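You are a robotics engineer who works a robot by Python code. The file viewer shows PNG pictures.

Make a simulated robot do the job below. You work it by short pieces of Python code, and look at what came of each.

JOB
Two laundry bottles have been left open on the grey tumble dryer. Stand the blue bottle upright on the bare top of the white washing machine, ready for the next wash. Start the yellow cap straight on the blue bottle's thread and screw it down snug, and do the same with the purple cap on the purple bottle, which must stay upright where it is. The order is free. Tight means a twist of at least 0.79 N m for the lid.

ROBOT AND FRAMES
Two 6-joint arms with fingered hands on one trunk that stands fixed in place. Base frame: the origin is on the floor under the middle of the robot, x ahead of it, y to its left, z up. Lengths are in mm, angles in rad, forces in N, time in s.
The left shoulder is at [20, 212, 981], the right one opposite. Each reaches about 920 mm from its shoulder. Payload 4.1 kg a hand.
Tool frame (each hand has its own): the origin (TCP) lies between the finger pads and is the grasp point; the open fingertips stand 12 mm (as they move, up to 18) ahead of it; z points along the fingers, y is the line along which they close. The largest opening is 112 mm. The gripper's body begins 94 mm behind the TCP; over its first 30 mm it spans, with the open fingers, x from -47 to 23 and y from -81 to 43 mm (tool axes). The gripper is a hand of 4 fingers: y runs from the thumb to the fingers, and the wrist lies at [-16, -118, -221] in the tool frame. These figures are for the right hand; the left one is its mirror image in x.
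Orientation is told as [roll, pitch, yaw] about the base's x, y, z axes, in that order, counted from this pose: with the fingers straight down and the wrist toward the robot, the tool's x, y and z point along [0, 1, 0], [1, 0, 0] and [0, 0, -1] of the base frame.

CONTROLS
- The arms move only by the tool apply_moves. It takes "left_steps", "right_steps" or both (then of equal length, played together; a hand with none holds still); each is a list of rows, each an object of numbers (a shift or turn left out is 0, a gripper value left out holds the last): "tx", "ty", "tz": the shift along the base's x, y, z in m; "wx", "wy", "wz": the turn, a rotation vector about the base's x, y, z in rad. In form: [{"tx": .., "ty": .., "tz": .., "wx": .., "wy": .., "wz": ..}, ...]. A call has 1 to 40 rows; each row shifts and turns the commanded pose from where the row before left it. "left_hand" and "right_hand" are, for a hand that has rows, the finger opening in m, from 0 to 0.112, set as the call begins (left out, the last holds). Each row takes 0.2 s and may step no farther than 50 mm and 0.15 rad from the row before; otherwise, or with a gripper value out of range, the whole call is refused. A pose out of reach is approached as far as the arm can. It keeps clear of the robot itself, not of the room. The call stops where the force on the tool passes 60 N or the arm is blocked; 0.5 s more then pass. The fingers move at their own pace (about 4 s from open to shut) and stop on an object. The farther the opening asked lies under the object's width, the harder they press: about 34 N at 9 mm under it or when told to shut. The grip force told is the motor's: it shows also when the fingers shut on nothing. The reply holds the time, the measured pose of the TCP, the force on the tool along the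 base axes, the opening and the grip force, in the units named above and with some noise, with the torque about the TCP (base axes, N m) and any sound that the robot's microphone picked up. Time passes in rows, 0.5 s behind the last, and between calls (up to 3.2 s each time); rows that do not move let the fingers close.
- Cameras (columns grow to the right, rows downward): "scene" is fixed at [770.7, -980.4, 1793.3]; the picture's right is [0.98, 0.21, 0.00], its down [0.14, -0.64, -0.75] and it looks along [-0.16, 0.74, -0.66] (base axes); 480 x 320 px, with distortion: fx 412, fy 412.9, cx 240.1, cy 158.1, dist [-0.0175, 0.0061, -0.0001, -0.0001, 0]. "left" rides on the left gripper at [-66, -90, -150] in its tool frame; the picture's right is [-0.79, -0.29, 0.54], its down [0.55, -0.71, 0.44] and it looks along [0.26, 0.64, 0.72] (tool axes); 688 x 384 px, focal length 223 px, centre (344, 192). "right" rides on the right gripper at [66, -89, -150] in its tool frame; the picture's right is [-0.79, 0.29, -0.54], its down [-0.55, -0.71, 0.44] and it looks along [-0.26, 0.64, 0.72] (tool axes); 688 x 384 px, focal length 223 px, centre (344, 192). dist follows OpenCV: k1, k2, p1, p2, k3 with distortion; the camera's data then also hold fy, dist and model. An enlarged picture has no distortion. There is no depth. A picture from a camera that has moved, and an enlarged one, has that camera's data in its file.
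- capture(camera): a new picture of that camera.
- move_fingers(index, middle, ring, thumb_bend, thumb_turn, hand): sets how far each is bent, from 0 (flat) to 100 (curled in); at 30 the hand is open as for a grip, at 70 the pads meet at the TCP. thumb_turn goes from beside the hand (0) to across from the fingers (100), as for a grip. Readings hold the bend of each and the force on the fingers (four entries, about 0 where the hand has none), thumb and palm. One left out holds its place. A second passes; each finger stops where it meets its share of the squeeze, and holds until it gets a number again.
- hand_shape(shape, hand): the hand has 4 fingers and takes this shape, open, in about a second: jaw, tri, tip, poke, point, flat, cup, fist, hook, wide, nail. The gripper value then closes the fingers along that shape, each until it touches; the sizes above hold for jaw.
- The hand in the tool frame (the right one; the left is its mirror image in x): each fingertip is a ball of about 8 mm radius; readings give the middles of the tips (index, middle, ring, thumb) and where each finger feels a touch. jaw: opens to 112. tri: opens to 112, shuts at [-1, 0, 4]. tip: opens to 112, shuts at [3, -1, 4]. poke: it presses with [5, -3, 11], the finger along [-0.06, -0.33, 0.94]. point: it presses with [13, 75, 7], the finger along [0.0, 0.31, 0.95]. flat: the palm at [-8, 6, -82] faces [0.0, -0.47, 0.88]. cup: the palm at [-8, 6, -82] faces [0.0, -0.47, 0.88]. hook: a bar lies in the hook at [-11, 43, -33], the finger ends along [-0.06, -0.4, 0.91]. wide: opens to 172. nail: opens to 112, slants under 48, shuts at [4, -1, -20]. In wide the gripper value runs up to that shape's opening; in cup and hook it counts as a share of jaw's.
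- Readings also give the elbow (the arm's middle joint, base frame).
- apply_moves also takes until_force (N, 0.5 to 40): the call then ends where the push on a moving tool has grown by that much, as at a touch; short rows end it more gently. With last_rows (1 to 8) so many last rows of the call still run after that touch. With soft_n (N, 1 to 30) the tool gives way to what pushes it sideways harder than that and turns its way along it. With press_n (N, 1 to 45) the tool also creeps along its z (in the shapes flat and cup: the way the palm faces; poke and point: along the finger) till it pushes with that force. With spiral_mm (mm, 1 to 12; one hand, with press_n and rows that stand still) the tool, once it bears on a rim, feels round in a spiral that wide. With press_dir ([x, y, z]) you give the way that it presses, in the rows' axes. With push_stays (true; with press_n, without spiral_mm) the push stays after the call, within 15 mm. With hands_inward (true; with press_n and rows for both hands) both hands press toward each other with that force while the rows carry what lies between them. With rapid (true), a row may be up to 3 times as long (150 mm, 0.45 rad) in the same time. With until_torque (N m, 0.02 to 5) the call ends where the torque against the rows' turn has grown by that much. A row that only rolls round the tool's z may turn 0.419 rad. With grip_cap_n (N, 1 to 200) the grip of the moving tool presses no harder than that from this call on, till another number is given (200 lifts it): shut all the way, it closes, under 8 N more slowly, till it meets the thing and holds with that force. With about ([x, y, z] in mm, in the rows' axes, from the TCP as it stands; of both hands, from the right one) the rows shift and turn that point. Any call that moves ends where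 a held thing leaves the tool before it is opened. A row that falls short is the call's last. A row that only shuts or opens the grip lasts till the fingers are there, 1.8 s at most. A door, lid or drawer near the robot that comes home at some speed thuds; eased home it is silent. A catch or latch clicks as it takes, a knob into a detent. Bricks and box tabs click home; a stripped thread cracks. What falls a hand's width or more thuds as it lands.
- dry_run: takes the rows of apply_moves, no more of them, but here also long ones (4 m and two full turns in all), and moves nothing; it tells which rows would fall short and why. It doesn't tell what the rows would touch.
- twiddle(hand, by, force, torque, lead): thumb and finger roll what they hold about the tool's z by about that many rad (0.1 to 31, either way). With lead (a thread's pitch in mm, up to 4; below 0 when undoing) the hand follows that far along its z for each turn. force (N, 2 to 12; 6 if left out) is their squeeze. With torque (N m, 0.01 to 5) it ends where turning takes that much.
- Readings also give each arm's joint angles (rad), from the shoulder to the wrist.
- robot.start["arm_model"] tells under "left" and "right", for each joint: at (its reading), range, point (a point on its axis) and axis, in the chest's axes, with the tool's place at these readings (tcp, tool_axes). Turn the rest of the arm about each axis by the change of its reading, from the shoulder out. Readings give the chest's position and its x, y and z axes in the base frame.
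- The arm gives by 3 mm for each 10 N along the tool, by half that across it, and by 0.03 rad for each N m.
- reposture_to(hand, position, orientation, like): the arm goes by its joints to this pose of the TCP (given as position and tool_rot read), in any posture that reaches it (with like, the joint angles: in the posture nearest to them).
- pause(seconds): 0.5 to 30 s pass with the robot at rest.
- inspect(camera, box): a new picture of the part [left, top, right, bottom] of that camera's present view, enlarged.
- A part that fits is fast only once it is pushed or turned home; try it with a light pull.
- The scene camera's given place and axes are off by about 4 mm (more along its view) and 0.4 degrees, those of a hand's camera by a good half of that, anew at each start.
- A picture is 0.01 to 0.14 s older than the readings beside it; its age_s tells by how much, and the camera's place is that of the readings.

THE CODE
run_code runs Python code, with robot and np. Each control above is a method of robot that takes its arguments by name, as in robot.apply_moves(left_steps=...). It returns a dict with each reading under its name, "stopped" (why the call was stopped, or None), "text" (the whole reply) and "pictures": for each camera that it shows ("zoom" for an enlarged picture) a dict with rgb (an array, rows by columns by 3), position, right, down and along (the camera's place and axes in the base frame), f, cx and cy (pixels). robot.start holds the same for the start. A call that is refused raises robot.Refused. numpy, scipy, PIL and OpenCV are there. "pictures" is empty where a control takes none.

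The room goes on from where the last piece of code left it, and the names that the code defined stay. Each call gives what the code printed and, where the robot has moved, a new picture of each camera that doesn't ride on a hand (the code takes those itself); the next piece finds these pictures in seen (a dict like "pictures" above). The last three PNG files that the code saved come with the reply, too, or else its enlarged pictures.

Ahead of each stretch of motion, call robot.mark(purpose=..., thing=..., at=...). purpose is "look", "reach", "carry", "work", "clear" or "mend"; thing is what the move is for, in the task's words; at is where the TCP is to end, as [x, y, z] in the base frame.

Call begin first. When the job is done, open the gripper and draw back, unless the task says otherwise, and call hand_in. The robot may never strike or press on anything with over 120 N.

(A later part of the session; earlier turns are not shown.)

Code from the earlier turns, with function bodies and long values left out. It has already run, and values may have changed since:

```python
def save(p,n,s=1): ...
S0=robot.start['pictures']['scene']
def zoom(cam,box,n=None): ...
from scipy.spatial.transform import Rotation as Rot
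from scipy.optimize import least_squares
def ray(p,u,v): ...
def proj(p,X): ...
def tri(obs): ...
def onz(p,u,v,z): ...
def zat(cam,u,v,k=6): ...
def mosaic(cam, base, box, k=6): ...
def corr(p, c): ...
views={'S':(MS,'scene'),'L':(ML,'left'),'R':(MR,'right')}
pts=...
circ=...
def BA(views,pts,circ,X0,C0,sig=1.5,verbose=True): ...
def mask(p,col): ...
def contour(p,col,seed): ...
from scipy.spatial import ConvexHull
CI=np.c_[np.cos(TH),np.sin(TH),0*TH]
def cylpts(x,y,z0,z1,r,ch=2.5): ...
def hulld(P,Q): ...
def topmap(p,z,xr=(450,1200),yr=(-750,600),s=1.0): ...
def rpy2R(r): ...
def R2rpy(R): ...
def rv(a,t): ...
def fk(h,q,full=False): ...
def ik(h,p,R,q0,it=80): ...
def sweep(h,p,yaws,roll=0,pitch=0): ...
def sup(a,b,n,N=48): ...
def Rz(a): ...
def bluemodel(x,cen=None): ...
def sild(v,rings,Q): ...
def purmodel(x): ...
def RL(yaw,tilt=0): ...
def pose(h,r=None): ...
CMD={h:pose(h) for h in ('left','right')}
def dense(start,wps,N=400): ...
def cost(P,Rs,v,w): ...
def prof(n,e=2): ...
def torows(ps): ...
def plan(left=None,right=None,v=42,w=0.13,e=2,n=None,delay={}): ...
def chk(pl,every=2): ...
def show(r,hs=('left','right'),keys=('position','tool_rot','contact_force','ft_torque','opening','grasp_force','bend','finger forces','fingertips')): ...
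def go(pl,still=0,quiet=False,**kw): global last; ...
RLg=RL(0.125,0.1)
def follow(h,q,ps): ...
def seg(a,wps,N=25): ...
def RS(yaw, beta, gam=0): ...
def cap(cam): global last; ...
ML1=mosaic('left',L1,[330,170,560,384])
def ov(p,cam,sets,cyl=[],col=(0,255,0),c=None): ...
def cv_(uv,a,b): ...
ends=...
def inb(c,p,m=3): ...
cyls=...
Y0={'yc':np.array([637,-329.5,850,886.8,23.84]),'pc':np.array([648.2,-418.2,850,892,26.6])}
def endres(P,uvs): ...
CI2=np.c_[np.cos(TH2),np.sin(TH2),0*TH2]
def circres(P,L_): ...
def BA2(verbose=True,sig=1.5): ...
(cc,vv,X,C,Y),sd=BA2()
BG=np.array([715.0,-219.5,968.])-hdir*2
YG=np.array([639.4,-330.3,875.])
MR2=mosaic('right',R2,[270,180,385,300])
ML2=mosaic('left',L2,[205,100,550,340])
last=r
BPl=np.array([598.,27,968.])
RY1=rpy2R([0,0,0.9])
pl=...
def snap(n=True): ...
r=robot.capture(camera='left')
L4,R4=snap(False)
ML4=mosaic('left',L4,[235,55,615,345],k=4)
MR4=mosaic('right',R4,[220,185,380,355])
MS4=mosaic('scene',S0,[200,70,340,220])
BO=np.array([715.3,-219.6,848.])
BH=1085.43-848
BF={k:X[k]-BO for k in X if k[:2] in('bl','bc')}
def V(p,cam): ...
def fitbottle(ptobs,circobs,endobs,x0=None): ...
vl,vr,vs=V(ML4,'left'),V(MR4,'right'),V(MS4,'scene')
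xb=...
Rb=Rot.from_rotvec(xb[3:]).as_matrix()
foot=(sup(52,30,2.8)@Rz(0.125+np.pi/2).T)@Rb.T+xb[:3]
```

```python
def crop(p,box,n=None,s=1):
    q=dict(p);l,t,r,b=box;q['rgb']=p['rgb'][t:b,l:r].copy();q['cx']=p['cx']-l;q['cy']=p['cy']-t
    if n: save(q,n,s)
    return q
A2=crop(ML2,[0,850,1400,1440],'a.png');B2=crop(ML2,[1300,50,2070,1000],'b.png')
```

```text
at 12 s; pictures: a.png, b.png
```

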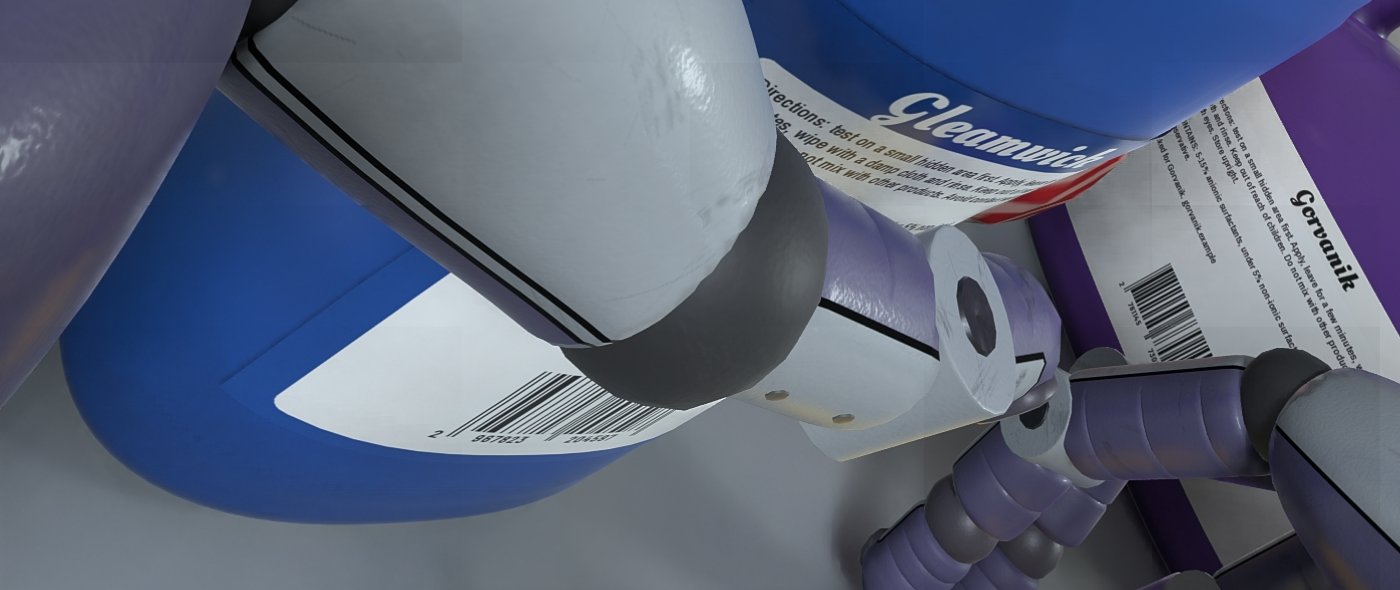

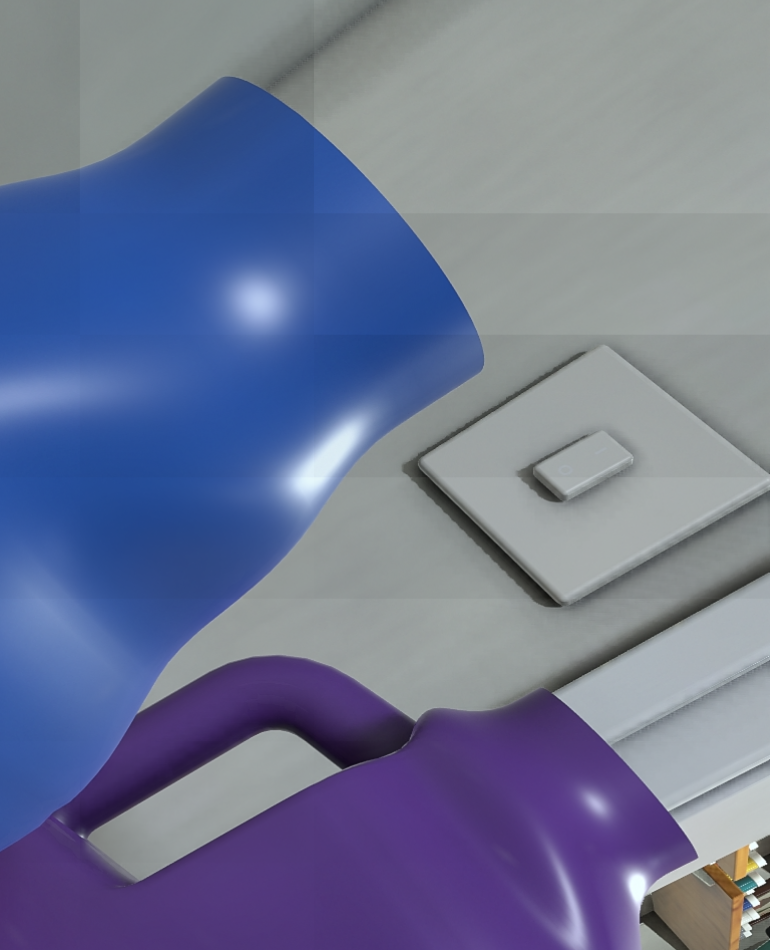

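```python
views.update({'L2':(ML2,'left'),'R2':(MR2,'right'),'L4':(ML4,'left'),'R4':(MR4,'right'),'S4':(MS4,'scene')})
a2=lambda u,v:(u,v+850);b2=lambda u,v:(u+1300,v+50)
pts['bl_BL']['L2']=a2(274,402);pts['bl_TL']['L2']=a2(764,58);pts['bc_TL']['L2']=a2(544,372)
pts['bc_2']={'R1':(355,682),'L2':a2(436,434),'R':(480,664),'L':(339,939)}
pts['bc_BL']={'R1':(372,687),'L2':a2(448,435),'R':(486,666)}
circ['bn']['L2']=[b2(*p) for p in [(228,76),(300,113),(360,167),(420,236),(465,305),(484,358)]]
ends['pn']['L2']=[b2(541,688),b2(697,857)];ends['pn']['L4']=[(1039,692),(1094,760)]
pts['pl_TR']['L4']=(890,921)
pts['pc_TL']={'L2':a2(1171,263),'L1':(521,730),'L4':(754,843),'L':(531,531)}
c=cyls['yc']['L1'];cyls['yc']['L1']=c[np.abs(hulld(proj(V(ML1,'left'),cylpts(*Y['yc'])),c))<6]
c=contour(MR2,'y',(350,350));cyls['yc']['R2']=c[np.abs(hulld(proj(V(MR2,'right'),cylpts(*Y['yc'])),c))<7]
def ycont(m,seed):
    c=contour(m,'y',seed);h=ConvexHull(c);d=hulld(c,c);return c[d>-1.0]
Y0['y4']=np.array([599.5,25,1106,1143,23.9])
cyls['y4']={}
for k,m,cam,sd_ in (('L4',ML4,'left',(1250,230)),('R4',MR4,'right',(650,330)),('S4',MS4,'scene',(310,200))):
    c=ycont(m,sd_);d=hulld(proj(V(m,cam),cylpts(*Y0['y4'])),c);print(k,len(c),np.percentile(d,[5,50,95]));cyls['y4'][k]=c[np.abs(d)<30]
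cyls['y4']['R4']=np.array([(457,365),(465,310),(490,266),(560,208),(650,142),(700,131),(780,153),(850,222),(470,435),(505,493),(545,528)]*4,float)
c=cyls['y4']['L4'];cyls['y4']['L4']=np.array([(975,228),(985,208),(1020,183),(1262,41),(1340,65),(1420,127),(1465,225),(1440,281),(1230,422),(1187,443),(1100,406),(1030,345),(990,282)]*4,float)
(cc,vv,X,C,Y),sd=BA2()
print(cc,sd[0]);print(C,sd[3]);print(Y);print(X)
BO=np.r_[C['bn'][:2],Y['yc'][2]];BH=C['bn'][2]-BO[2]
BF={k:X[k]-BO for k in X if k[:2] in('bl','bc')}
vl,vr,vs=corr(ML4,cc['left']+vv['L4']),corr(MR4,cc['right']+vv['R4']),V(MS4,'scene')
xb=fitbottle([(vl,'bl_BL',(169,1075)),(vl,'bc_TL',(321,1032)),(vl,'bc_2',(276,1076)),(vl,'bc_TR',(458,1010)),(vr,'bl_TR',(294,740)),(vr,'bl_BR',(193,909)),(vr,'bc_TL',(101,633)),(vr,'bc_TR',(154,781))],
 [(vr,[(397,150),(420,97),(480,76),(560,97),(620,147),(425,210),(485,257)])],[(vl,[(751,158),(1003,326)])])
Rb=Rot.from_rotvec(xb[3:]).as_matrix();print(xb,'axis',Rb[:,2],'neck',xb[:3]+Rb[:,2]*BH)
foot=(sup(52,30,2.8)@Rz(0.125+np.pi/2).T)@Rb.T+xb[:3];print('lowest',foot[np.argmin(foot[:,2])])
print('TCP in bottle',Rb.T@(pose('left')[0]-xb[:3]))
```

```text
L4 600 [-23.398   1.525  30.229]
R4 526 [-18.    168.242 319.858]
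S4 214 [-4.541 -1.277  1.525]
bl_TL/L 1.8, bl_TL/R 0.9, bl_TL/R1 0.4, bl_TL/L1 1.0, bl_TL/L2 1.0, bl_TR/L 0.4, bl_TR/R 0.5, bl_TR/R1 0.1, bl_BL/L 0.1, bl_BL/R 0.3, bl_BL/R1 0.6, bl_BL/L2 0.4, bl_BR/R 0.1, bl_BR/R1 0.0, pl_TR/L 0.2, pl_TR/R 0.5, pl_TR/L4 0.4, pl_BR/L 0.3, pl_BR/R 0.8, pl_BR/L1 0.4, dFL/L 0.4, dFL/R 0.4, dFL/S 1.1, dFR/L 0.1, dFR/R 0.2, hnd1/L 2.2, hnd1/R 2.4, hnd1/S 5.0, knob/L 0.1, knob/R 0.1, bc_TL/L 1.6, bc_TL/R 0.4, bc_TL/R1 0.3, bc_TL/L2 0.2, bc_TR/L 2.3, bc_TR/R 0.4, bc_TR/R1 0.3, bc_2/R1 0.1, bc_2/L2 0.0, bc_2/R 0.4, bc_2/L 0.6, bc_BL/R1 0.3, bc_BL/L2 0.3, bc_BL/R 0.5, pc_TL/L2 0.8, pc_TL/L1 0.8, pc_TL/L4 1.5, pc_TL/L 0.3, bn/S 0.8, bn/L 0.9, bn/R 0.6, bn/L2 0.8, bn/L1 0.9, pn/S 0.8, pn/L 0.6, pn/R 0.6, pn/L1 0.5, pn/R1 0.7, pn/L2 0.6, pn/L4 1.1, yc/S 1.3, yc/L 0.8, yc/R 0.8, yc/L1 1.7, yc/R1 1.8, yc/R2 2.3, pc/S 0.8, pc/L 1.7, pc/R 2.0, pc/L1 1.3, y4/L4 1.8, y4/R4 1.0, y4/S4 1.1
{'scene': array([ 3.084, -2.515, -3.267,  0.001,  0.013, -0.01 ]), 'left': array([-0.682, -1.088, -4.654, -0.   , -0.001,  0.   ]), 'right': array([ 2.814, -0.577,  3.796, -0.002, -0.001,  0.002])} {'scene': array([2.219, 2.372, 2.045, 0.002, 0.002, 0.002]), 'left': array([0.898, 0.705, 0.801, 0.001, 0.001, 0.002]), 'right': array([0.693, 0.738, 0.867, 0.002, 0.001, 0.002])}
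{'bn': array([ 716.456, -219.994, 1086.329,   21.835]), 'pn': array([ 755.157, -517.869, 1102.342,   26.015])} {'bn': array([0.888, 0.567, 0.799, 0.116]), 'pn': array([1.001, 0.796, 0.893, 0.109])}
{'yc': array([ 640.552, -330.974,  848.453,  885.262,   24.199]), 'pc': array([ 652.486, -420.362,  848.669,  889.427,   27.96 ]), 'y4': array([ 598.368,   24.51 , 1108.735, 1144.653,   24.441])}
{'bl_TL': array([ 686.002, -184.579,  971.365]), 'bl_TR': array([ 697.053, -262.36 ,  970.681]), 'bl_BL': array([ 684.886, -182.732,  883.725]), 'bl_BR': array([ 696.593, -264.933,  882.017]), 'pl_TR': array([ 687.444, -488.216,  943.651]), 'pl_BR': array([ 688.331, -489.141,  866.77 ]), 'dFL': array([ 542.92 , -120.906,  845.907]), 'dFR': array([ 612.907, -697.828,  853.385]), 'hnd1': array([ 538.977, -168.731,  770.333]), 'knob': array([ 555.859, -415.095,  779.522]), 'bc_TL': array([ 682.256, -206.922,  908.349]), 'bc_TR': array([ 687.099, -242.909,  908.462]), 'bc_2': array([ 682.113, -205.052,  888.092]), 'bc_BL': array([ 682.196, -207.093,  888.067]), 'pc_TL': array([ 764.047, -470.88 ,  891.615])}
res [-4.4  0.2 -3.3  1.8 -4.4  0.9 -2.2  0.5  1.4  2.1  0.8  8.5  1.6  1.9
  0.4  4.7  0.4 -0.3  0.  -2.1 -2.7 -1.8 -1.1 -0.1 -2.6  1.4 -1.9]
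[594.009 -13.912 864.69   -0.333   0.035   0.002] axis [0.034 0.327 0.944] neck [ 602.073   63.87  1089.345]
lowest [595.089  35.35  847.596]
TCP in bottle [ -0.492   4.998 118.619]
at 12 s; pictures: none, as the robot has not moved
```

```python
ax=Rb[:,2];w=np.cross(ax,[0,0,1.]);dR=rv(w/np.linalg.norm(w),np.arcsin(np.linalg.norm(w)))
p0,Rl0=CMD['left'];RLp=dR@Rl0
pl=plan(left=[(p0+[1,0,3],Rot.from_rotvec(Rot.from_matrix(dR).as_rotvec()*0.5).as_matrix()@Rl0),(p0+[2,0,-2],RLp)],w=0.075,v=10)
robot.mark(purpose='carry',thing='blue bottle',at=[600,27,968])
r=go(pl,still=0)
L5,R5=snap(False)
ML5=mosaic('left',L5,[235,30,615,345],k=4);MR5=mosaic('right',R5,[200,185,380,355]);MS5=mosaic('scene',S0,[200,70,340,220])
save(ML5,'a.png');save(MR5,'b.png');save(MS5,'c.png')
```

```text
t 13.5 stopped: None
left {'position': [599.6, 30.2, 976.3], 'tool_rot': [-1.158, -0.064, 0.114], 'contact_force': [1.6, 6.0, -5.6], 'ft_torque': [-0.34, 0.13, -0.03], 'opening': 47.5, 'grasp_force': 34.2, 'bend': [50.0, 51.0, 54.0, 55.0, 100.0], 'finger forces': [20.0, 10.4, 3.7, 0.0, 33.3, 0.0], 'fingertips': [[-9.3, 36.1, 3.7], [10.3, 34.0, 4.9], [30.4, 30.5, -0.1], [0.5, -37.5, 3.1]]}
  > left_touch: [[-9.9, 31.3, 3.1], [9.8, 29.1, 4.0], [30.7, 25.2, 0.0], [0.0, -31.5, 3.3]]
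  > right_touch: [[8.3, 21.6, 3.8], [-9.8, 20.5, 4.1], -, [0.9, -26.3, 3.0]]
  > left joints allow a turn about the tool's z of: [2.443, -0.175]
at 14 s; pictures: scene, a.png, b.png, c.png
```

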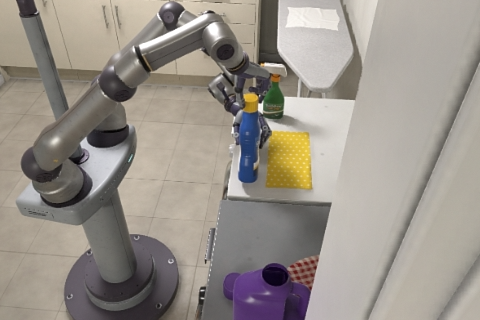

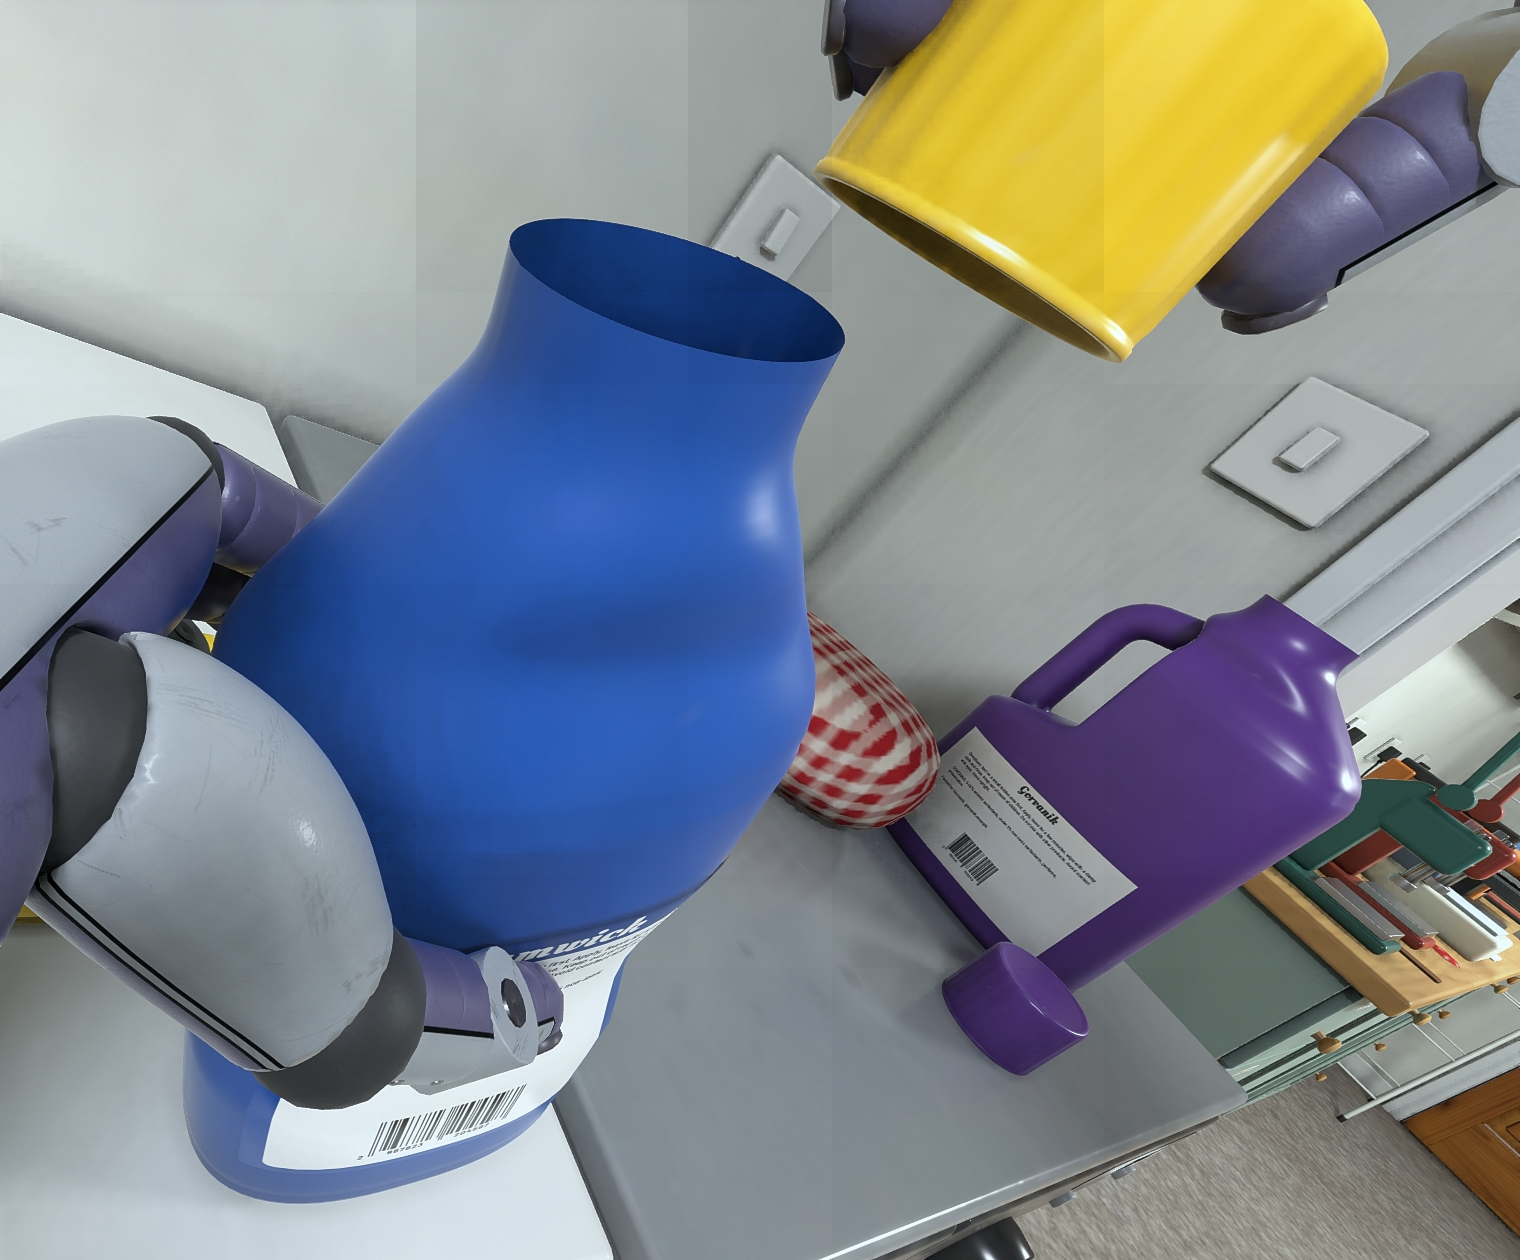

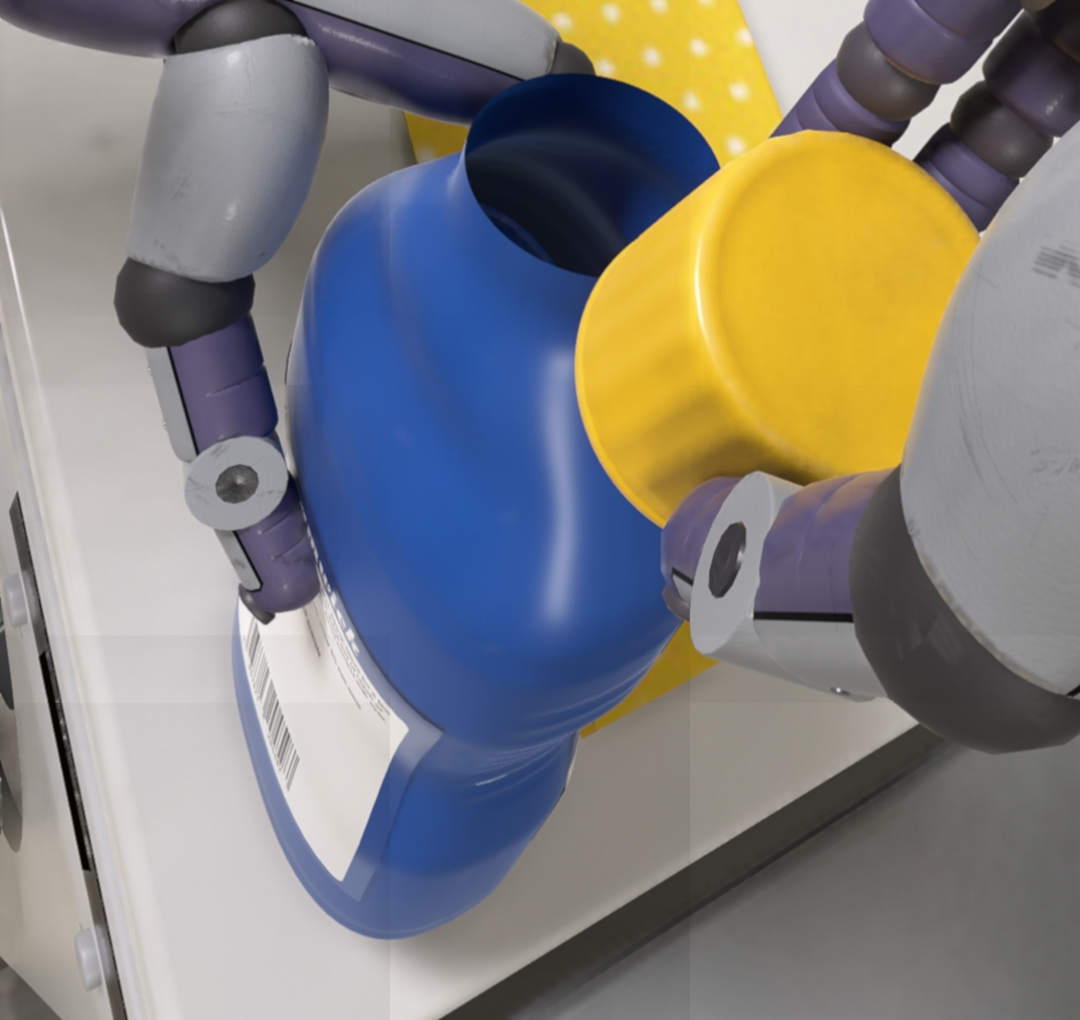

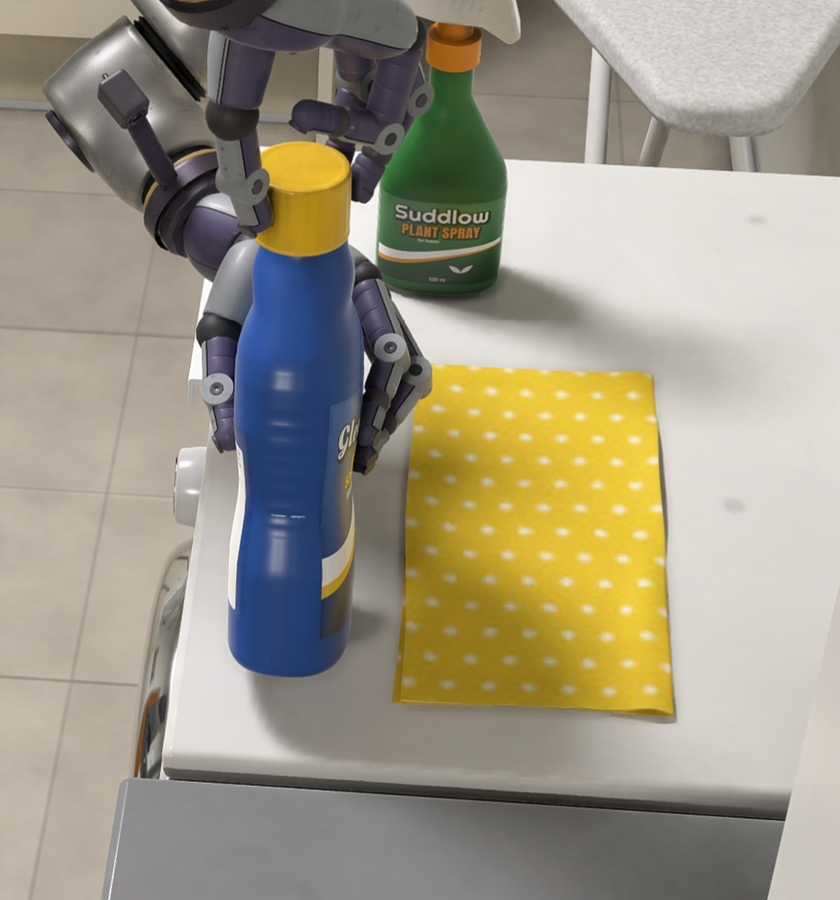

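```python
vl,vr,vs=V(ML5,'left'),V(MR5,'right'),V(MS5,'scene')
xb=fitbottle([(vl,'bl_BL',(263,1163)),(vl,'bc_TL',(380,1123)),(vl,'bc_2',(360,1158)),(vl,'bc_TR',(526,1085)),(vr,'bl_TR',(409,728)),(vr,'bl_BR',(342,882)),(vr,'bc_TR',(299,757))],
 [(vr,[(465,158),(490,100),(565,73),(650,96),(718,162),(500,231),(590,275)]),(vl,[(509,243),(560,218),(700,242),(800,291),(845,340),(790,362),(660,338),(560,295)])],[],xb)
Rb=Rot.from_rotvec(xb[3:]).as_matrix();print(xb,'axis',Rb[:,2],'neck',xb[:3]+Rb[:,2]*BH)
foot=(sup(52,30,2.8)@Rz(0.125+np.pi/2).T)@Rb.T+xb[:3];piv=foot[np.argmin(foot[:,2])];print('lowest',piv)
print('TCP in bottle',Rb.T@(pose('left')[0]-xb[:3]),CMD['left'][0],pose('left')[0])
ax=Rb[:,2];w=np.cross(ax,[0,0,1.]);ang=np.arcsin(np.linalg.norm(w));w/=np.linalg.norm(w)
print('upright base',piv+rv(w,ang)@(xb[:3]-piv),'tcp',piv+rv(w,ang)@(pose('left')[0]-piv))
print('washer edge',[onz(vs,*uv,849).round() for uv in ((170,765),(400,778),(800,800),(185,620))],'cloth',[onz(vs,*uv,851).round() for uv in ((394,703),(416,364))])
```

```text
res [-1.3  0.3 -0.  -0.1 -1.6 -0.4 -1.7 -0.6  0.2  0.   0.8  3.7 -0.4  2.7
 -1.5 -0.1  0.8 -1.6  1.8 -0.9 -1.3 -0.  -0.1  2.3 -0.6  2.3  1.4  1.2
  1.4]
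[606.203 -11.398 860.773  -0.324  -0.054  -0.024] axis [-0.05   0.319  0.947] neck [ 594.427   64.442 1085.928]
lowest [597.502  37.13  843.972]
TCP in bottle [ -0.601   2.526 122.938] [600.  27. 974.] [599.6  30.2 976.3]
upright base [606.631 -14.15  843.972] tcp [606.092 -11.61  966.91 ]
washer edge [array([ 563., -106.,  849.]), array([682., -88., 849.]), array([888., -56., 849.]), array([545.,   4., 849.])] cloth [array([670., -36., 851.]), array([634., 266., 851.])]
at 14 s; pictures: none, as the robot has not moved
```

```python
p0,Rl0=CMD['left']
RLq=rv(np.array([0,1.,0]),0.045)@Rl0
pl=plan(left=[(np.array([602,8,974.]),rv(np.array([0,1.,0]),0.022)@Rl0),(np.array([605,-11,968.]),RLq)],right=[(np.array([605,-12,1131.]),rpy2R([0,0,0.92]))],v=9)
robot.mark(purpose='mend',thing='blue bottle',at=[605,-11,968])
r=go(pl,still=2)
L5,R5=snap(False)
ML5=mosaic('left',L5,[205,20,585,345],k=4);MR5=mosaic('right',R5,[200,185,380,355]);MS5=mosaic('scene',S0,[200,70,340,220])
save(ML5,'a.png');save(MR5,'b.png');save(MS5,'c.png')
```

```text
t 15.4 stopped: None
left {'position': [604.3, -6.8, 975.4], 'tool_rot': [-1.153, -0.038, 0.122], 'contact_force': [0.2, 8.8, 3.3], 'ft_torque': [-0.21, -0.06, -0.01], 'opening': 47.5, 'grasp_force': 34.0, 'bend': [50.0, 51.0, 54.0, 55.0, 100.0], 'finger forces': [18.6, 10.9, 4.3, 0.0, 34.0, 0.0], 'fingertips': [[-8.1, 35.1, 3.4], [10.3, 34.0, 4.9], [30.4, 30.5, -0.1], [0.5, -37.5, 3.1]]}
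right {'position': [605.7, -14.2, 1130.9], 'tool_rot': [-0.008, 0.002, 0.919], 'contact_force': [-0.4, -5.6, 1.4], 'ft_torque': [-0.1, -0.02, 0.0], 'opening': 36.8, 'grasp_force': 25.5, 'bend': [56.0, 57.0, 100.0, 55.0, 100.0], 'finger forces': [11.6, 11.9, 0.0, 0.1, 27.4, 0.1], 'fingertips': [[8.5, 26.1, 4.3], [-10.6, 25.5, 3.8], [-28.9, -24.3, -62.6], [0.5, -31.4, 2.6]]}
  > left_mean force: [-0.55, 8.79, 3.41]
  > left_touch: [[-9.7, 31.5, 2.4], [10.4, 29.1, 5.2], [29.7, 24.8, -0.6], [-0.2, -32.0, 4.0]]
  > right_mean force: [1.05, -6.23, 2.34]
  > right_touch: [[8.2, 22.2, 3.3], [-9.7, 21.1, 4.4], -, [0.3, -25.9, 3.6]]
  > left joints allow a turn about the tool's z of: [2.269, -0.175]
  > right joints allow a turn about the tool's z of: [1.571, 0.0]
at 15 s; pictures: scene, a.png, b.png, c.png
```

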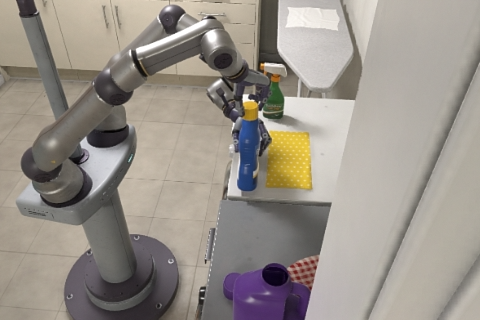

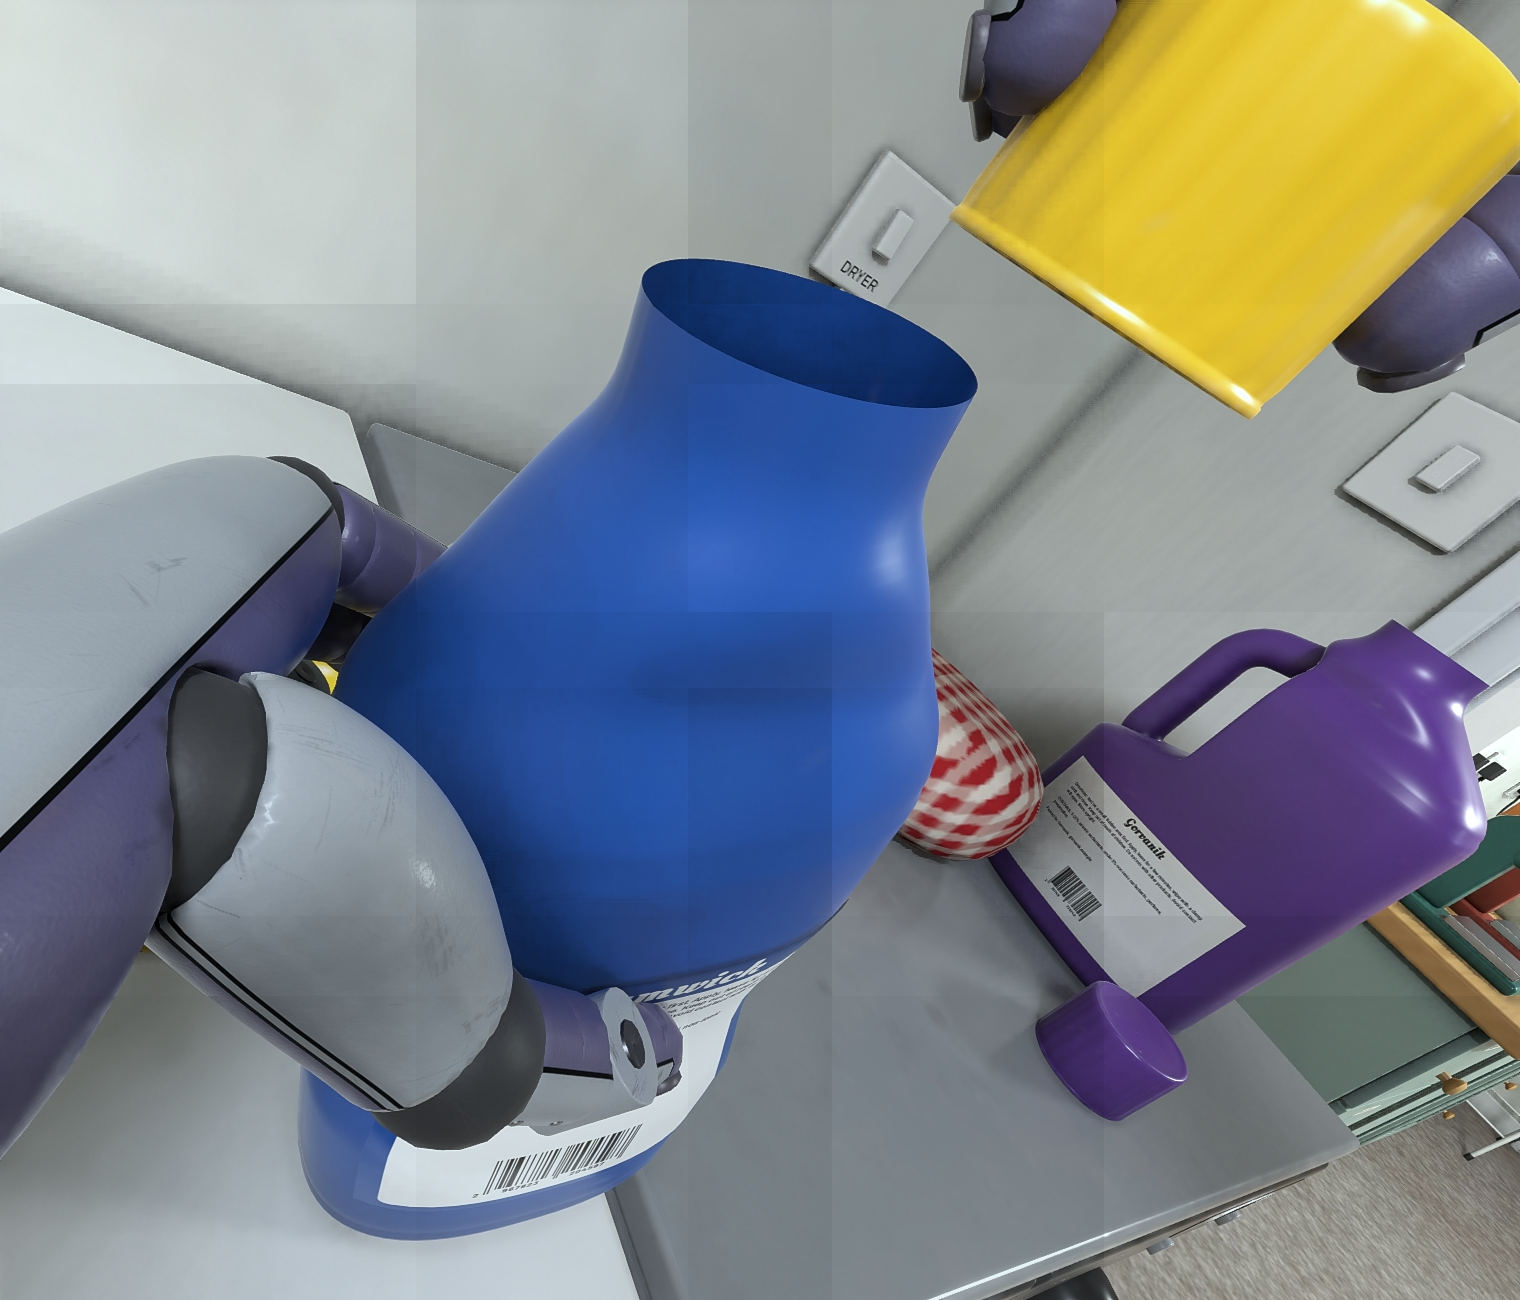

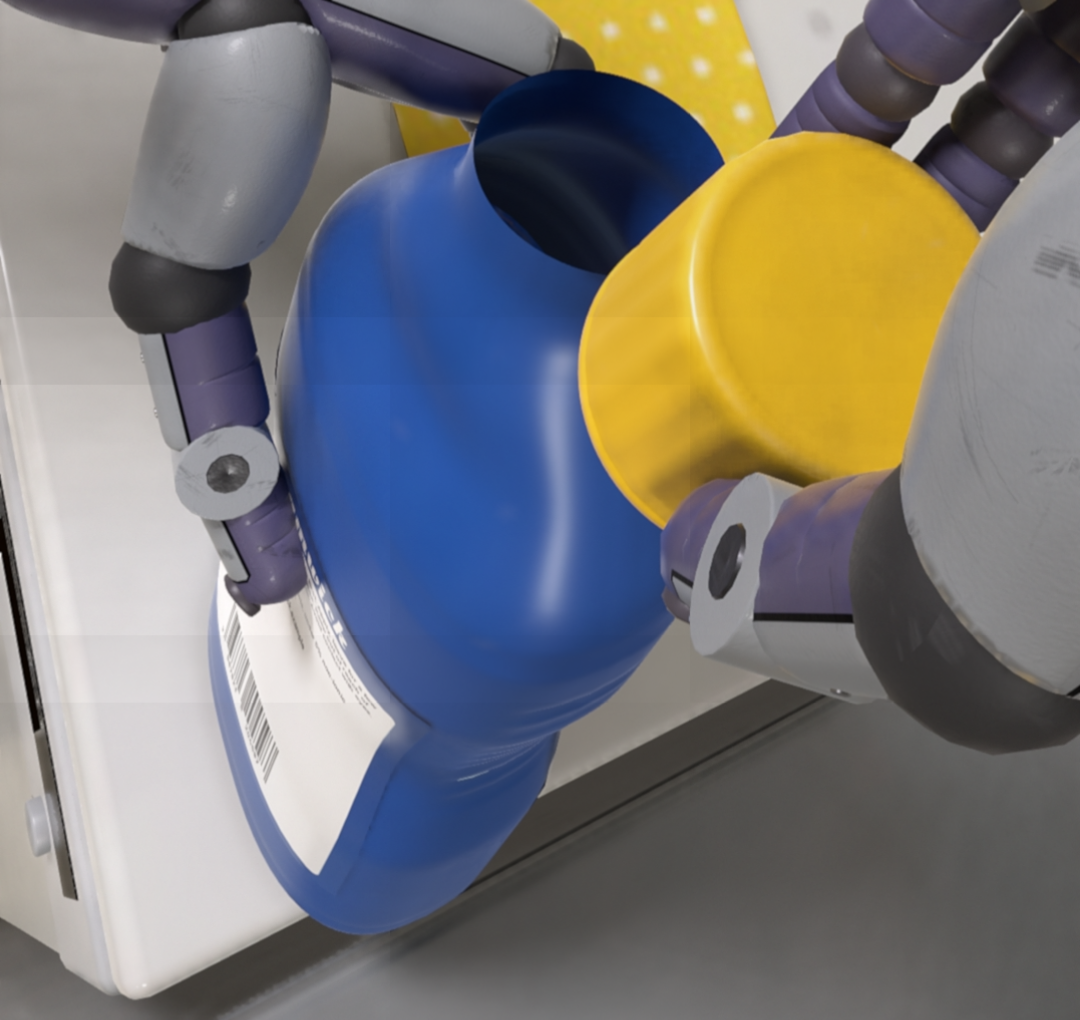

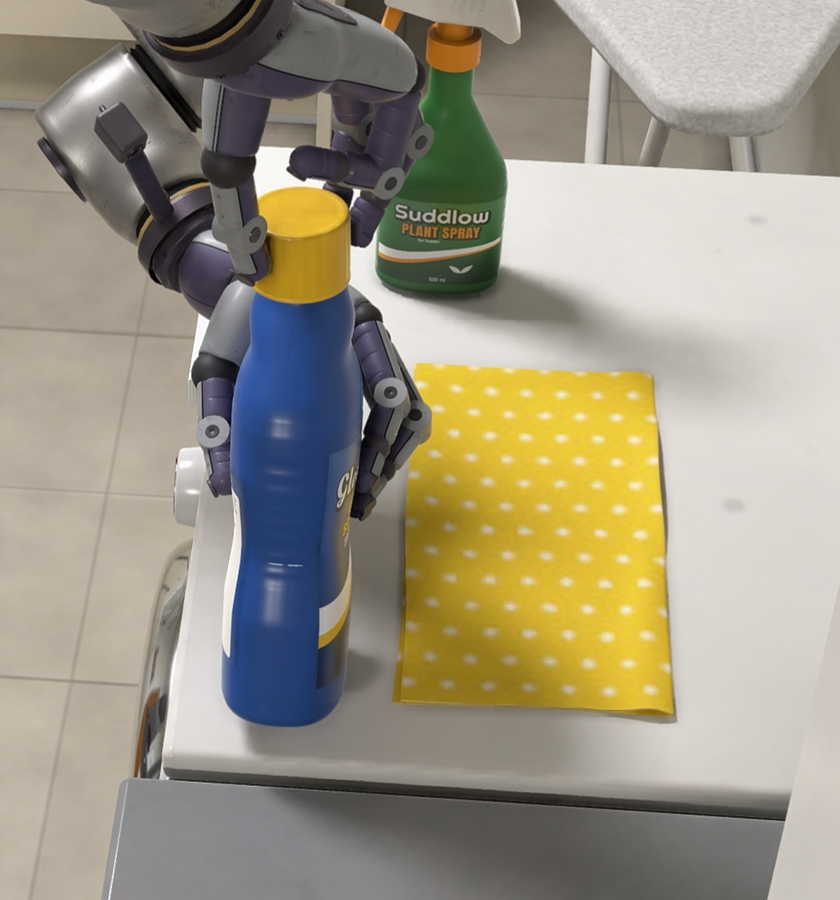

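```python
vl,vr,vs=V(ML5,'left'),V(MR5,'right'),V(MS5,'scene')
xb=fitbottle([(vl,'bl_BL',(378,1200)),(vl,'bc_TL',(495,1162)),(vl,'bc_2',(476,1196)),(vl,'bc_TR',(642,1125)),(vr,'bl_TR',(395,720)),(vr,'bl_BR',(318,875)),(vr,'bc_TR',(278,750))],
 [(vr,[(474,152),(500,95),(575,69),(660,94),(723,160),(510,229),(598,273)]),(vl,[(642,284),(690,259),(830,285),(932,335),(978,385),(925,408),(795,384),(693,338)])],[],xb)
Rb=Rot.from_rotvec(xb[3:]).as_matrix();print(xb,'axis',Rb[:,2],'neck',xb[:3]+Rb[:,2]*BH)
foot=(sup(52,30,2.8)@Rz(0.125+np.pi/2).T)@Rb.T+xb[:3];piv=foot[np.argmin(foot[:,2])];print('lowest',piv)
print('TCP in bottle',Rb.T@(pose('left')[0]-xb[:3]))
pr,Rr=pose('right')
print('right tips in bottle',(np.array(last['right_fingertips'])@Rr.T+pr-xb[:3])@Rb-[0,0,BH])
rim=(pr+[-.7,0,-24.3]+24.3*CI-xb[:3])@Rb-[0,0,BH];print('cap rim nearest',rim[np.argmin(np.linalg.norm(rim[:,:2],axis=1))])
ax=Rb[:,2];w=np.cross(ax,[0,0,1.]);ang=np.arcsin(np.linalg.norm(w));w/=np.linalg.norm(w)
p0,Rl0=CMD['left'];RLu=rv(w,ang)@Rl0
pl=plan(left=[(np.array([603,2,980.]),rv(w,ang*.3)@Rl0),(np.array([603,8,975.]),RLu)],right=[(np.array([603,-16,1160.]),rpy2R([0,0,0.86])),(np.array([603,4,1162.]),rpy2R([0,0,0.82]))],v={'left':12,'right':16},w=0.09)
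chk(pl)
a=(np.array([603,4,1112.]),rpy2R([0,0,0.95]))
rr=torows([CMD['right'],pl['right'][-1],a]+[(a[0],rpy2R([0,0,y])) for y in np.arange(0.8,-0.9,-0.15)])
ll=torows([CMD['left'],pl['left'][-1]])+[{}]*(len(rr)-1)
print(robot.dry_run(left_steps=ll,right_steps=rr)['text'])
```

```text
res [-2.1 -0.7 -0.3  1.7 -3.5  1.1 -1.1  4.9  0.2  2.3  2.3  5.5  3.4  0.7
  1.4 -1.8 -2.7 -5.4 -4.7  4.4  2.8  2.6  1.9  1.8 -0.9 -3.9 -4.3 -1.5
  0. ]
[610.357 -47.055 862.45   -0.312  -0.049  -0.043] axis [-0.041  0.307  0.951] neck [ 600.504   26.09  1088.586]
lowest [602.518   1.837 846.293]
TCP in bottle [ -1.261   3.482 120.005]
right tips in bottle [[  16.83   -24.571   31.   ]
 [  32.068  -35.504   27.3  ]
 [  21.47  -104.449   75.862]
 [  -9.796  -74.631   18.423]]
cap rim nearest [  3.492 -20.737  12.087]
l 0 [605. -11. 968.] [-0.07  0.69  1.68  1.89  0.5  -1.28] 0.1 wrist [ 462.  182. 1042.]
l 2 [604.  -3. 974.] [-0.1   0.65  1.66  1.73  0.4  -1.13] 0.0 wrist [ 462.  184. 1065.]
l 4 [603.   5. 976.] [-0.2   0.6   1.62  1.32  0.23 -0.74] 0.0 wrist [ 463.  176. 1096.]
l 6 [603.   8. 975.] [-0.28  0.59  1.64  0.91  0.14 -0.34] 0.0 wrist [ 464.  168. 1111.]
r 0 [ 605.  -12. 1131.] [-0.5   0.82  0.57 -0.02  1.34 -0.49] 0.0 wrist [ 547. -116. 1352.]
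r 2 [ 604.  -13. 1142.] [-0.51  0.84  0.49 -0.04  1.39 -0.46] 0.0 wrist [ 543. -115. 1363.]
r 4 [ 603.   -6. 1158.] [-0.54  0.92  0.28 -0.08  1.51 -0.39] 0.6 wrist [ 537. -106. 1379.]
r 5 [ 603.    1. 1161.] [-0.55  0.89  0.36 -0.09  1.45 -0.36] 2.1 wrist [ 533.  -98. 1381.]
r 6 [ 603.    4. 1162.] [-0.56  0.88  0.37 -0.1   1.44 -0.35] 2.5 wrist [ 531.  -95. 1381.]
every row is in reach
left fingertips at the last pose, as now bent (base frame): [[638.0, 3.0, 980.0], [636.0, 16.0, 964.0], [632.0, 33.0, 953.0], [566.0, 2.0, 972.0]]
right fingertips at the last pose, as now bent (base frame): [[616.0, 29.0, 1157.0], [629.0, 15.0, 1157.0], [608.0, -33.0, 1224.0], [582.0, -19.0, 1158.0]]
right hand would fall short: row 1 (row 1: the arm is stretched; short by 5.0 mm and 0.017 rad; no clear posture reaches the last pose from here; it does with the tool turned by [0.175, -0.192, 0.0] rad about the base axes)
left fingertips at the last pose, as now bent (base frame): [[638.0, 3.0, 980.0], [636.0, 16.0, 964.0], [632.0, 33.0, 953.0], [566.0, 3.0, 972.0]]
right fingertips at the last pose, as now bent (base frame): [[627.0, -11.0, 1107.0], [612.0, -23.0, 1107.0], [567.0, 3.0, 1174.0], [583.0, 27.0, 1108.0]]
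at 15 s; pictures: scene
```

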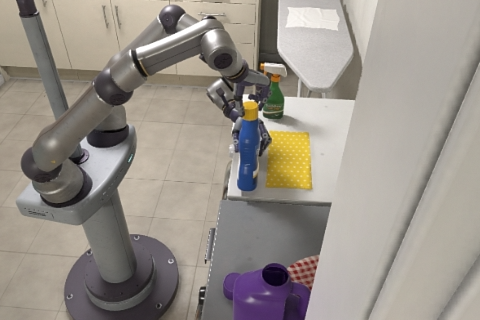

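```python
def sl(Ra,Rb_,t): return Rot.from_rotvec(Rot.from_matrix(Rb_@Ra.T).as_rotvec()*t).as_matrix()@Ra
A=lambda *x:np.array(x,float)
pl={'left':[CMD['left']]+[(A(604,y,z),sl(Rl0,RLu,t)) for y,z,t in ((-6,973,0),(0,977,0),(3,978,0.1),(3,977,0.35),(3,976,0.62),(3,974,0.87),(3,973,1))],
    'right':[CMD['right']]+[(A(604,y,z),rpy2R([0,0,a])) for y,z,a in ((-18,1137,.87),(-20,1150,.78),(-17,1160,.70),(-12,1161,.68),(-7,1161,.68),(-2,1160,.68),(0,1159,.68))]}
robot.mark(purpose='mend',thing='blue bottle',at=[604,3,969])
r=go(pl)
L5,R5=snap(False)
ML5=mosaic('left',L5,[205,0,605,345],k=3.5);MR5=mosaic('right',R5,[200,185,380,355]);MS5=mosaic('scene',S0,[200,70,340,220])
save(ML5,'a.png');save(MR5,'b.png');save(MS5,'c.png')
```

```text
t 18.0 stopped: None
left {'position': [602.9, 3.3, 972.2], 'tool_rot': [-0.828, -0.021, 0.109], 'contact_force': [-0.6, -0.7, -7.5], 'ft_torque': [-0.04, -0.03, -0.01], 'opening': 46.7, 'grasp_force': 34.0, 'bend': [51.0, 52.0, 55.0, 55.0, 100.0], 'finger forces': [18.3, 11.0, 3.9, 0.0, 32.8, 0.0], 'fingertips': [[-8.1, 35.1, 3.4], [11.3, 33.1, 4.6], [30.8, 29.6, 0.6], [0.1, -37.6, 4.4]]}
right {'position': [605.2, -1.0, 1157.4], 'tool_rot': [0.003, -0.002, 0.679], 'contact_force': [-0.5, -0.8, -0.5], 'ft_torque': [0.0, -0.01, 0.01], 'opening': 36.5, 'grasp_force': 25.4, 'bend': [56.0, 57.0, 100.0, 55.0, 100.0], 'finger forces': [14.0, 12.4, 0.1, 0.0, 25.4, 0.0], 'fingertips': [[7.2, 27.3, 5.0], [-10.6, 25.5, 3.8], [-28.9, -24.3, -62.6], [0.5, -31.4, 2.6]]}
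  > left_touch: [[-8.7, 30.5, 2.8], [10.8, 27.8, 3.8], [29.7, 23.8, 1.0], [0.4, -32.9, 4.5]]
  > right_touch: [[7.9, 22.1, 4.5], [-9.5, 21.5, 4.4], -, [1.4, -25.8, 2.8]]
  > left joints allow a turn about the tool's z of: [0.0, 0.0]
  > right joints allow a turn about the tool's z of: [1.047, 0.0]
at 18 s; pictures: scene, a.png, b.png, c.png
```

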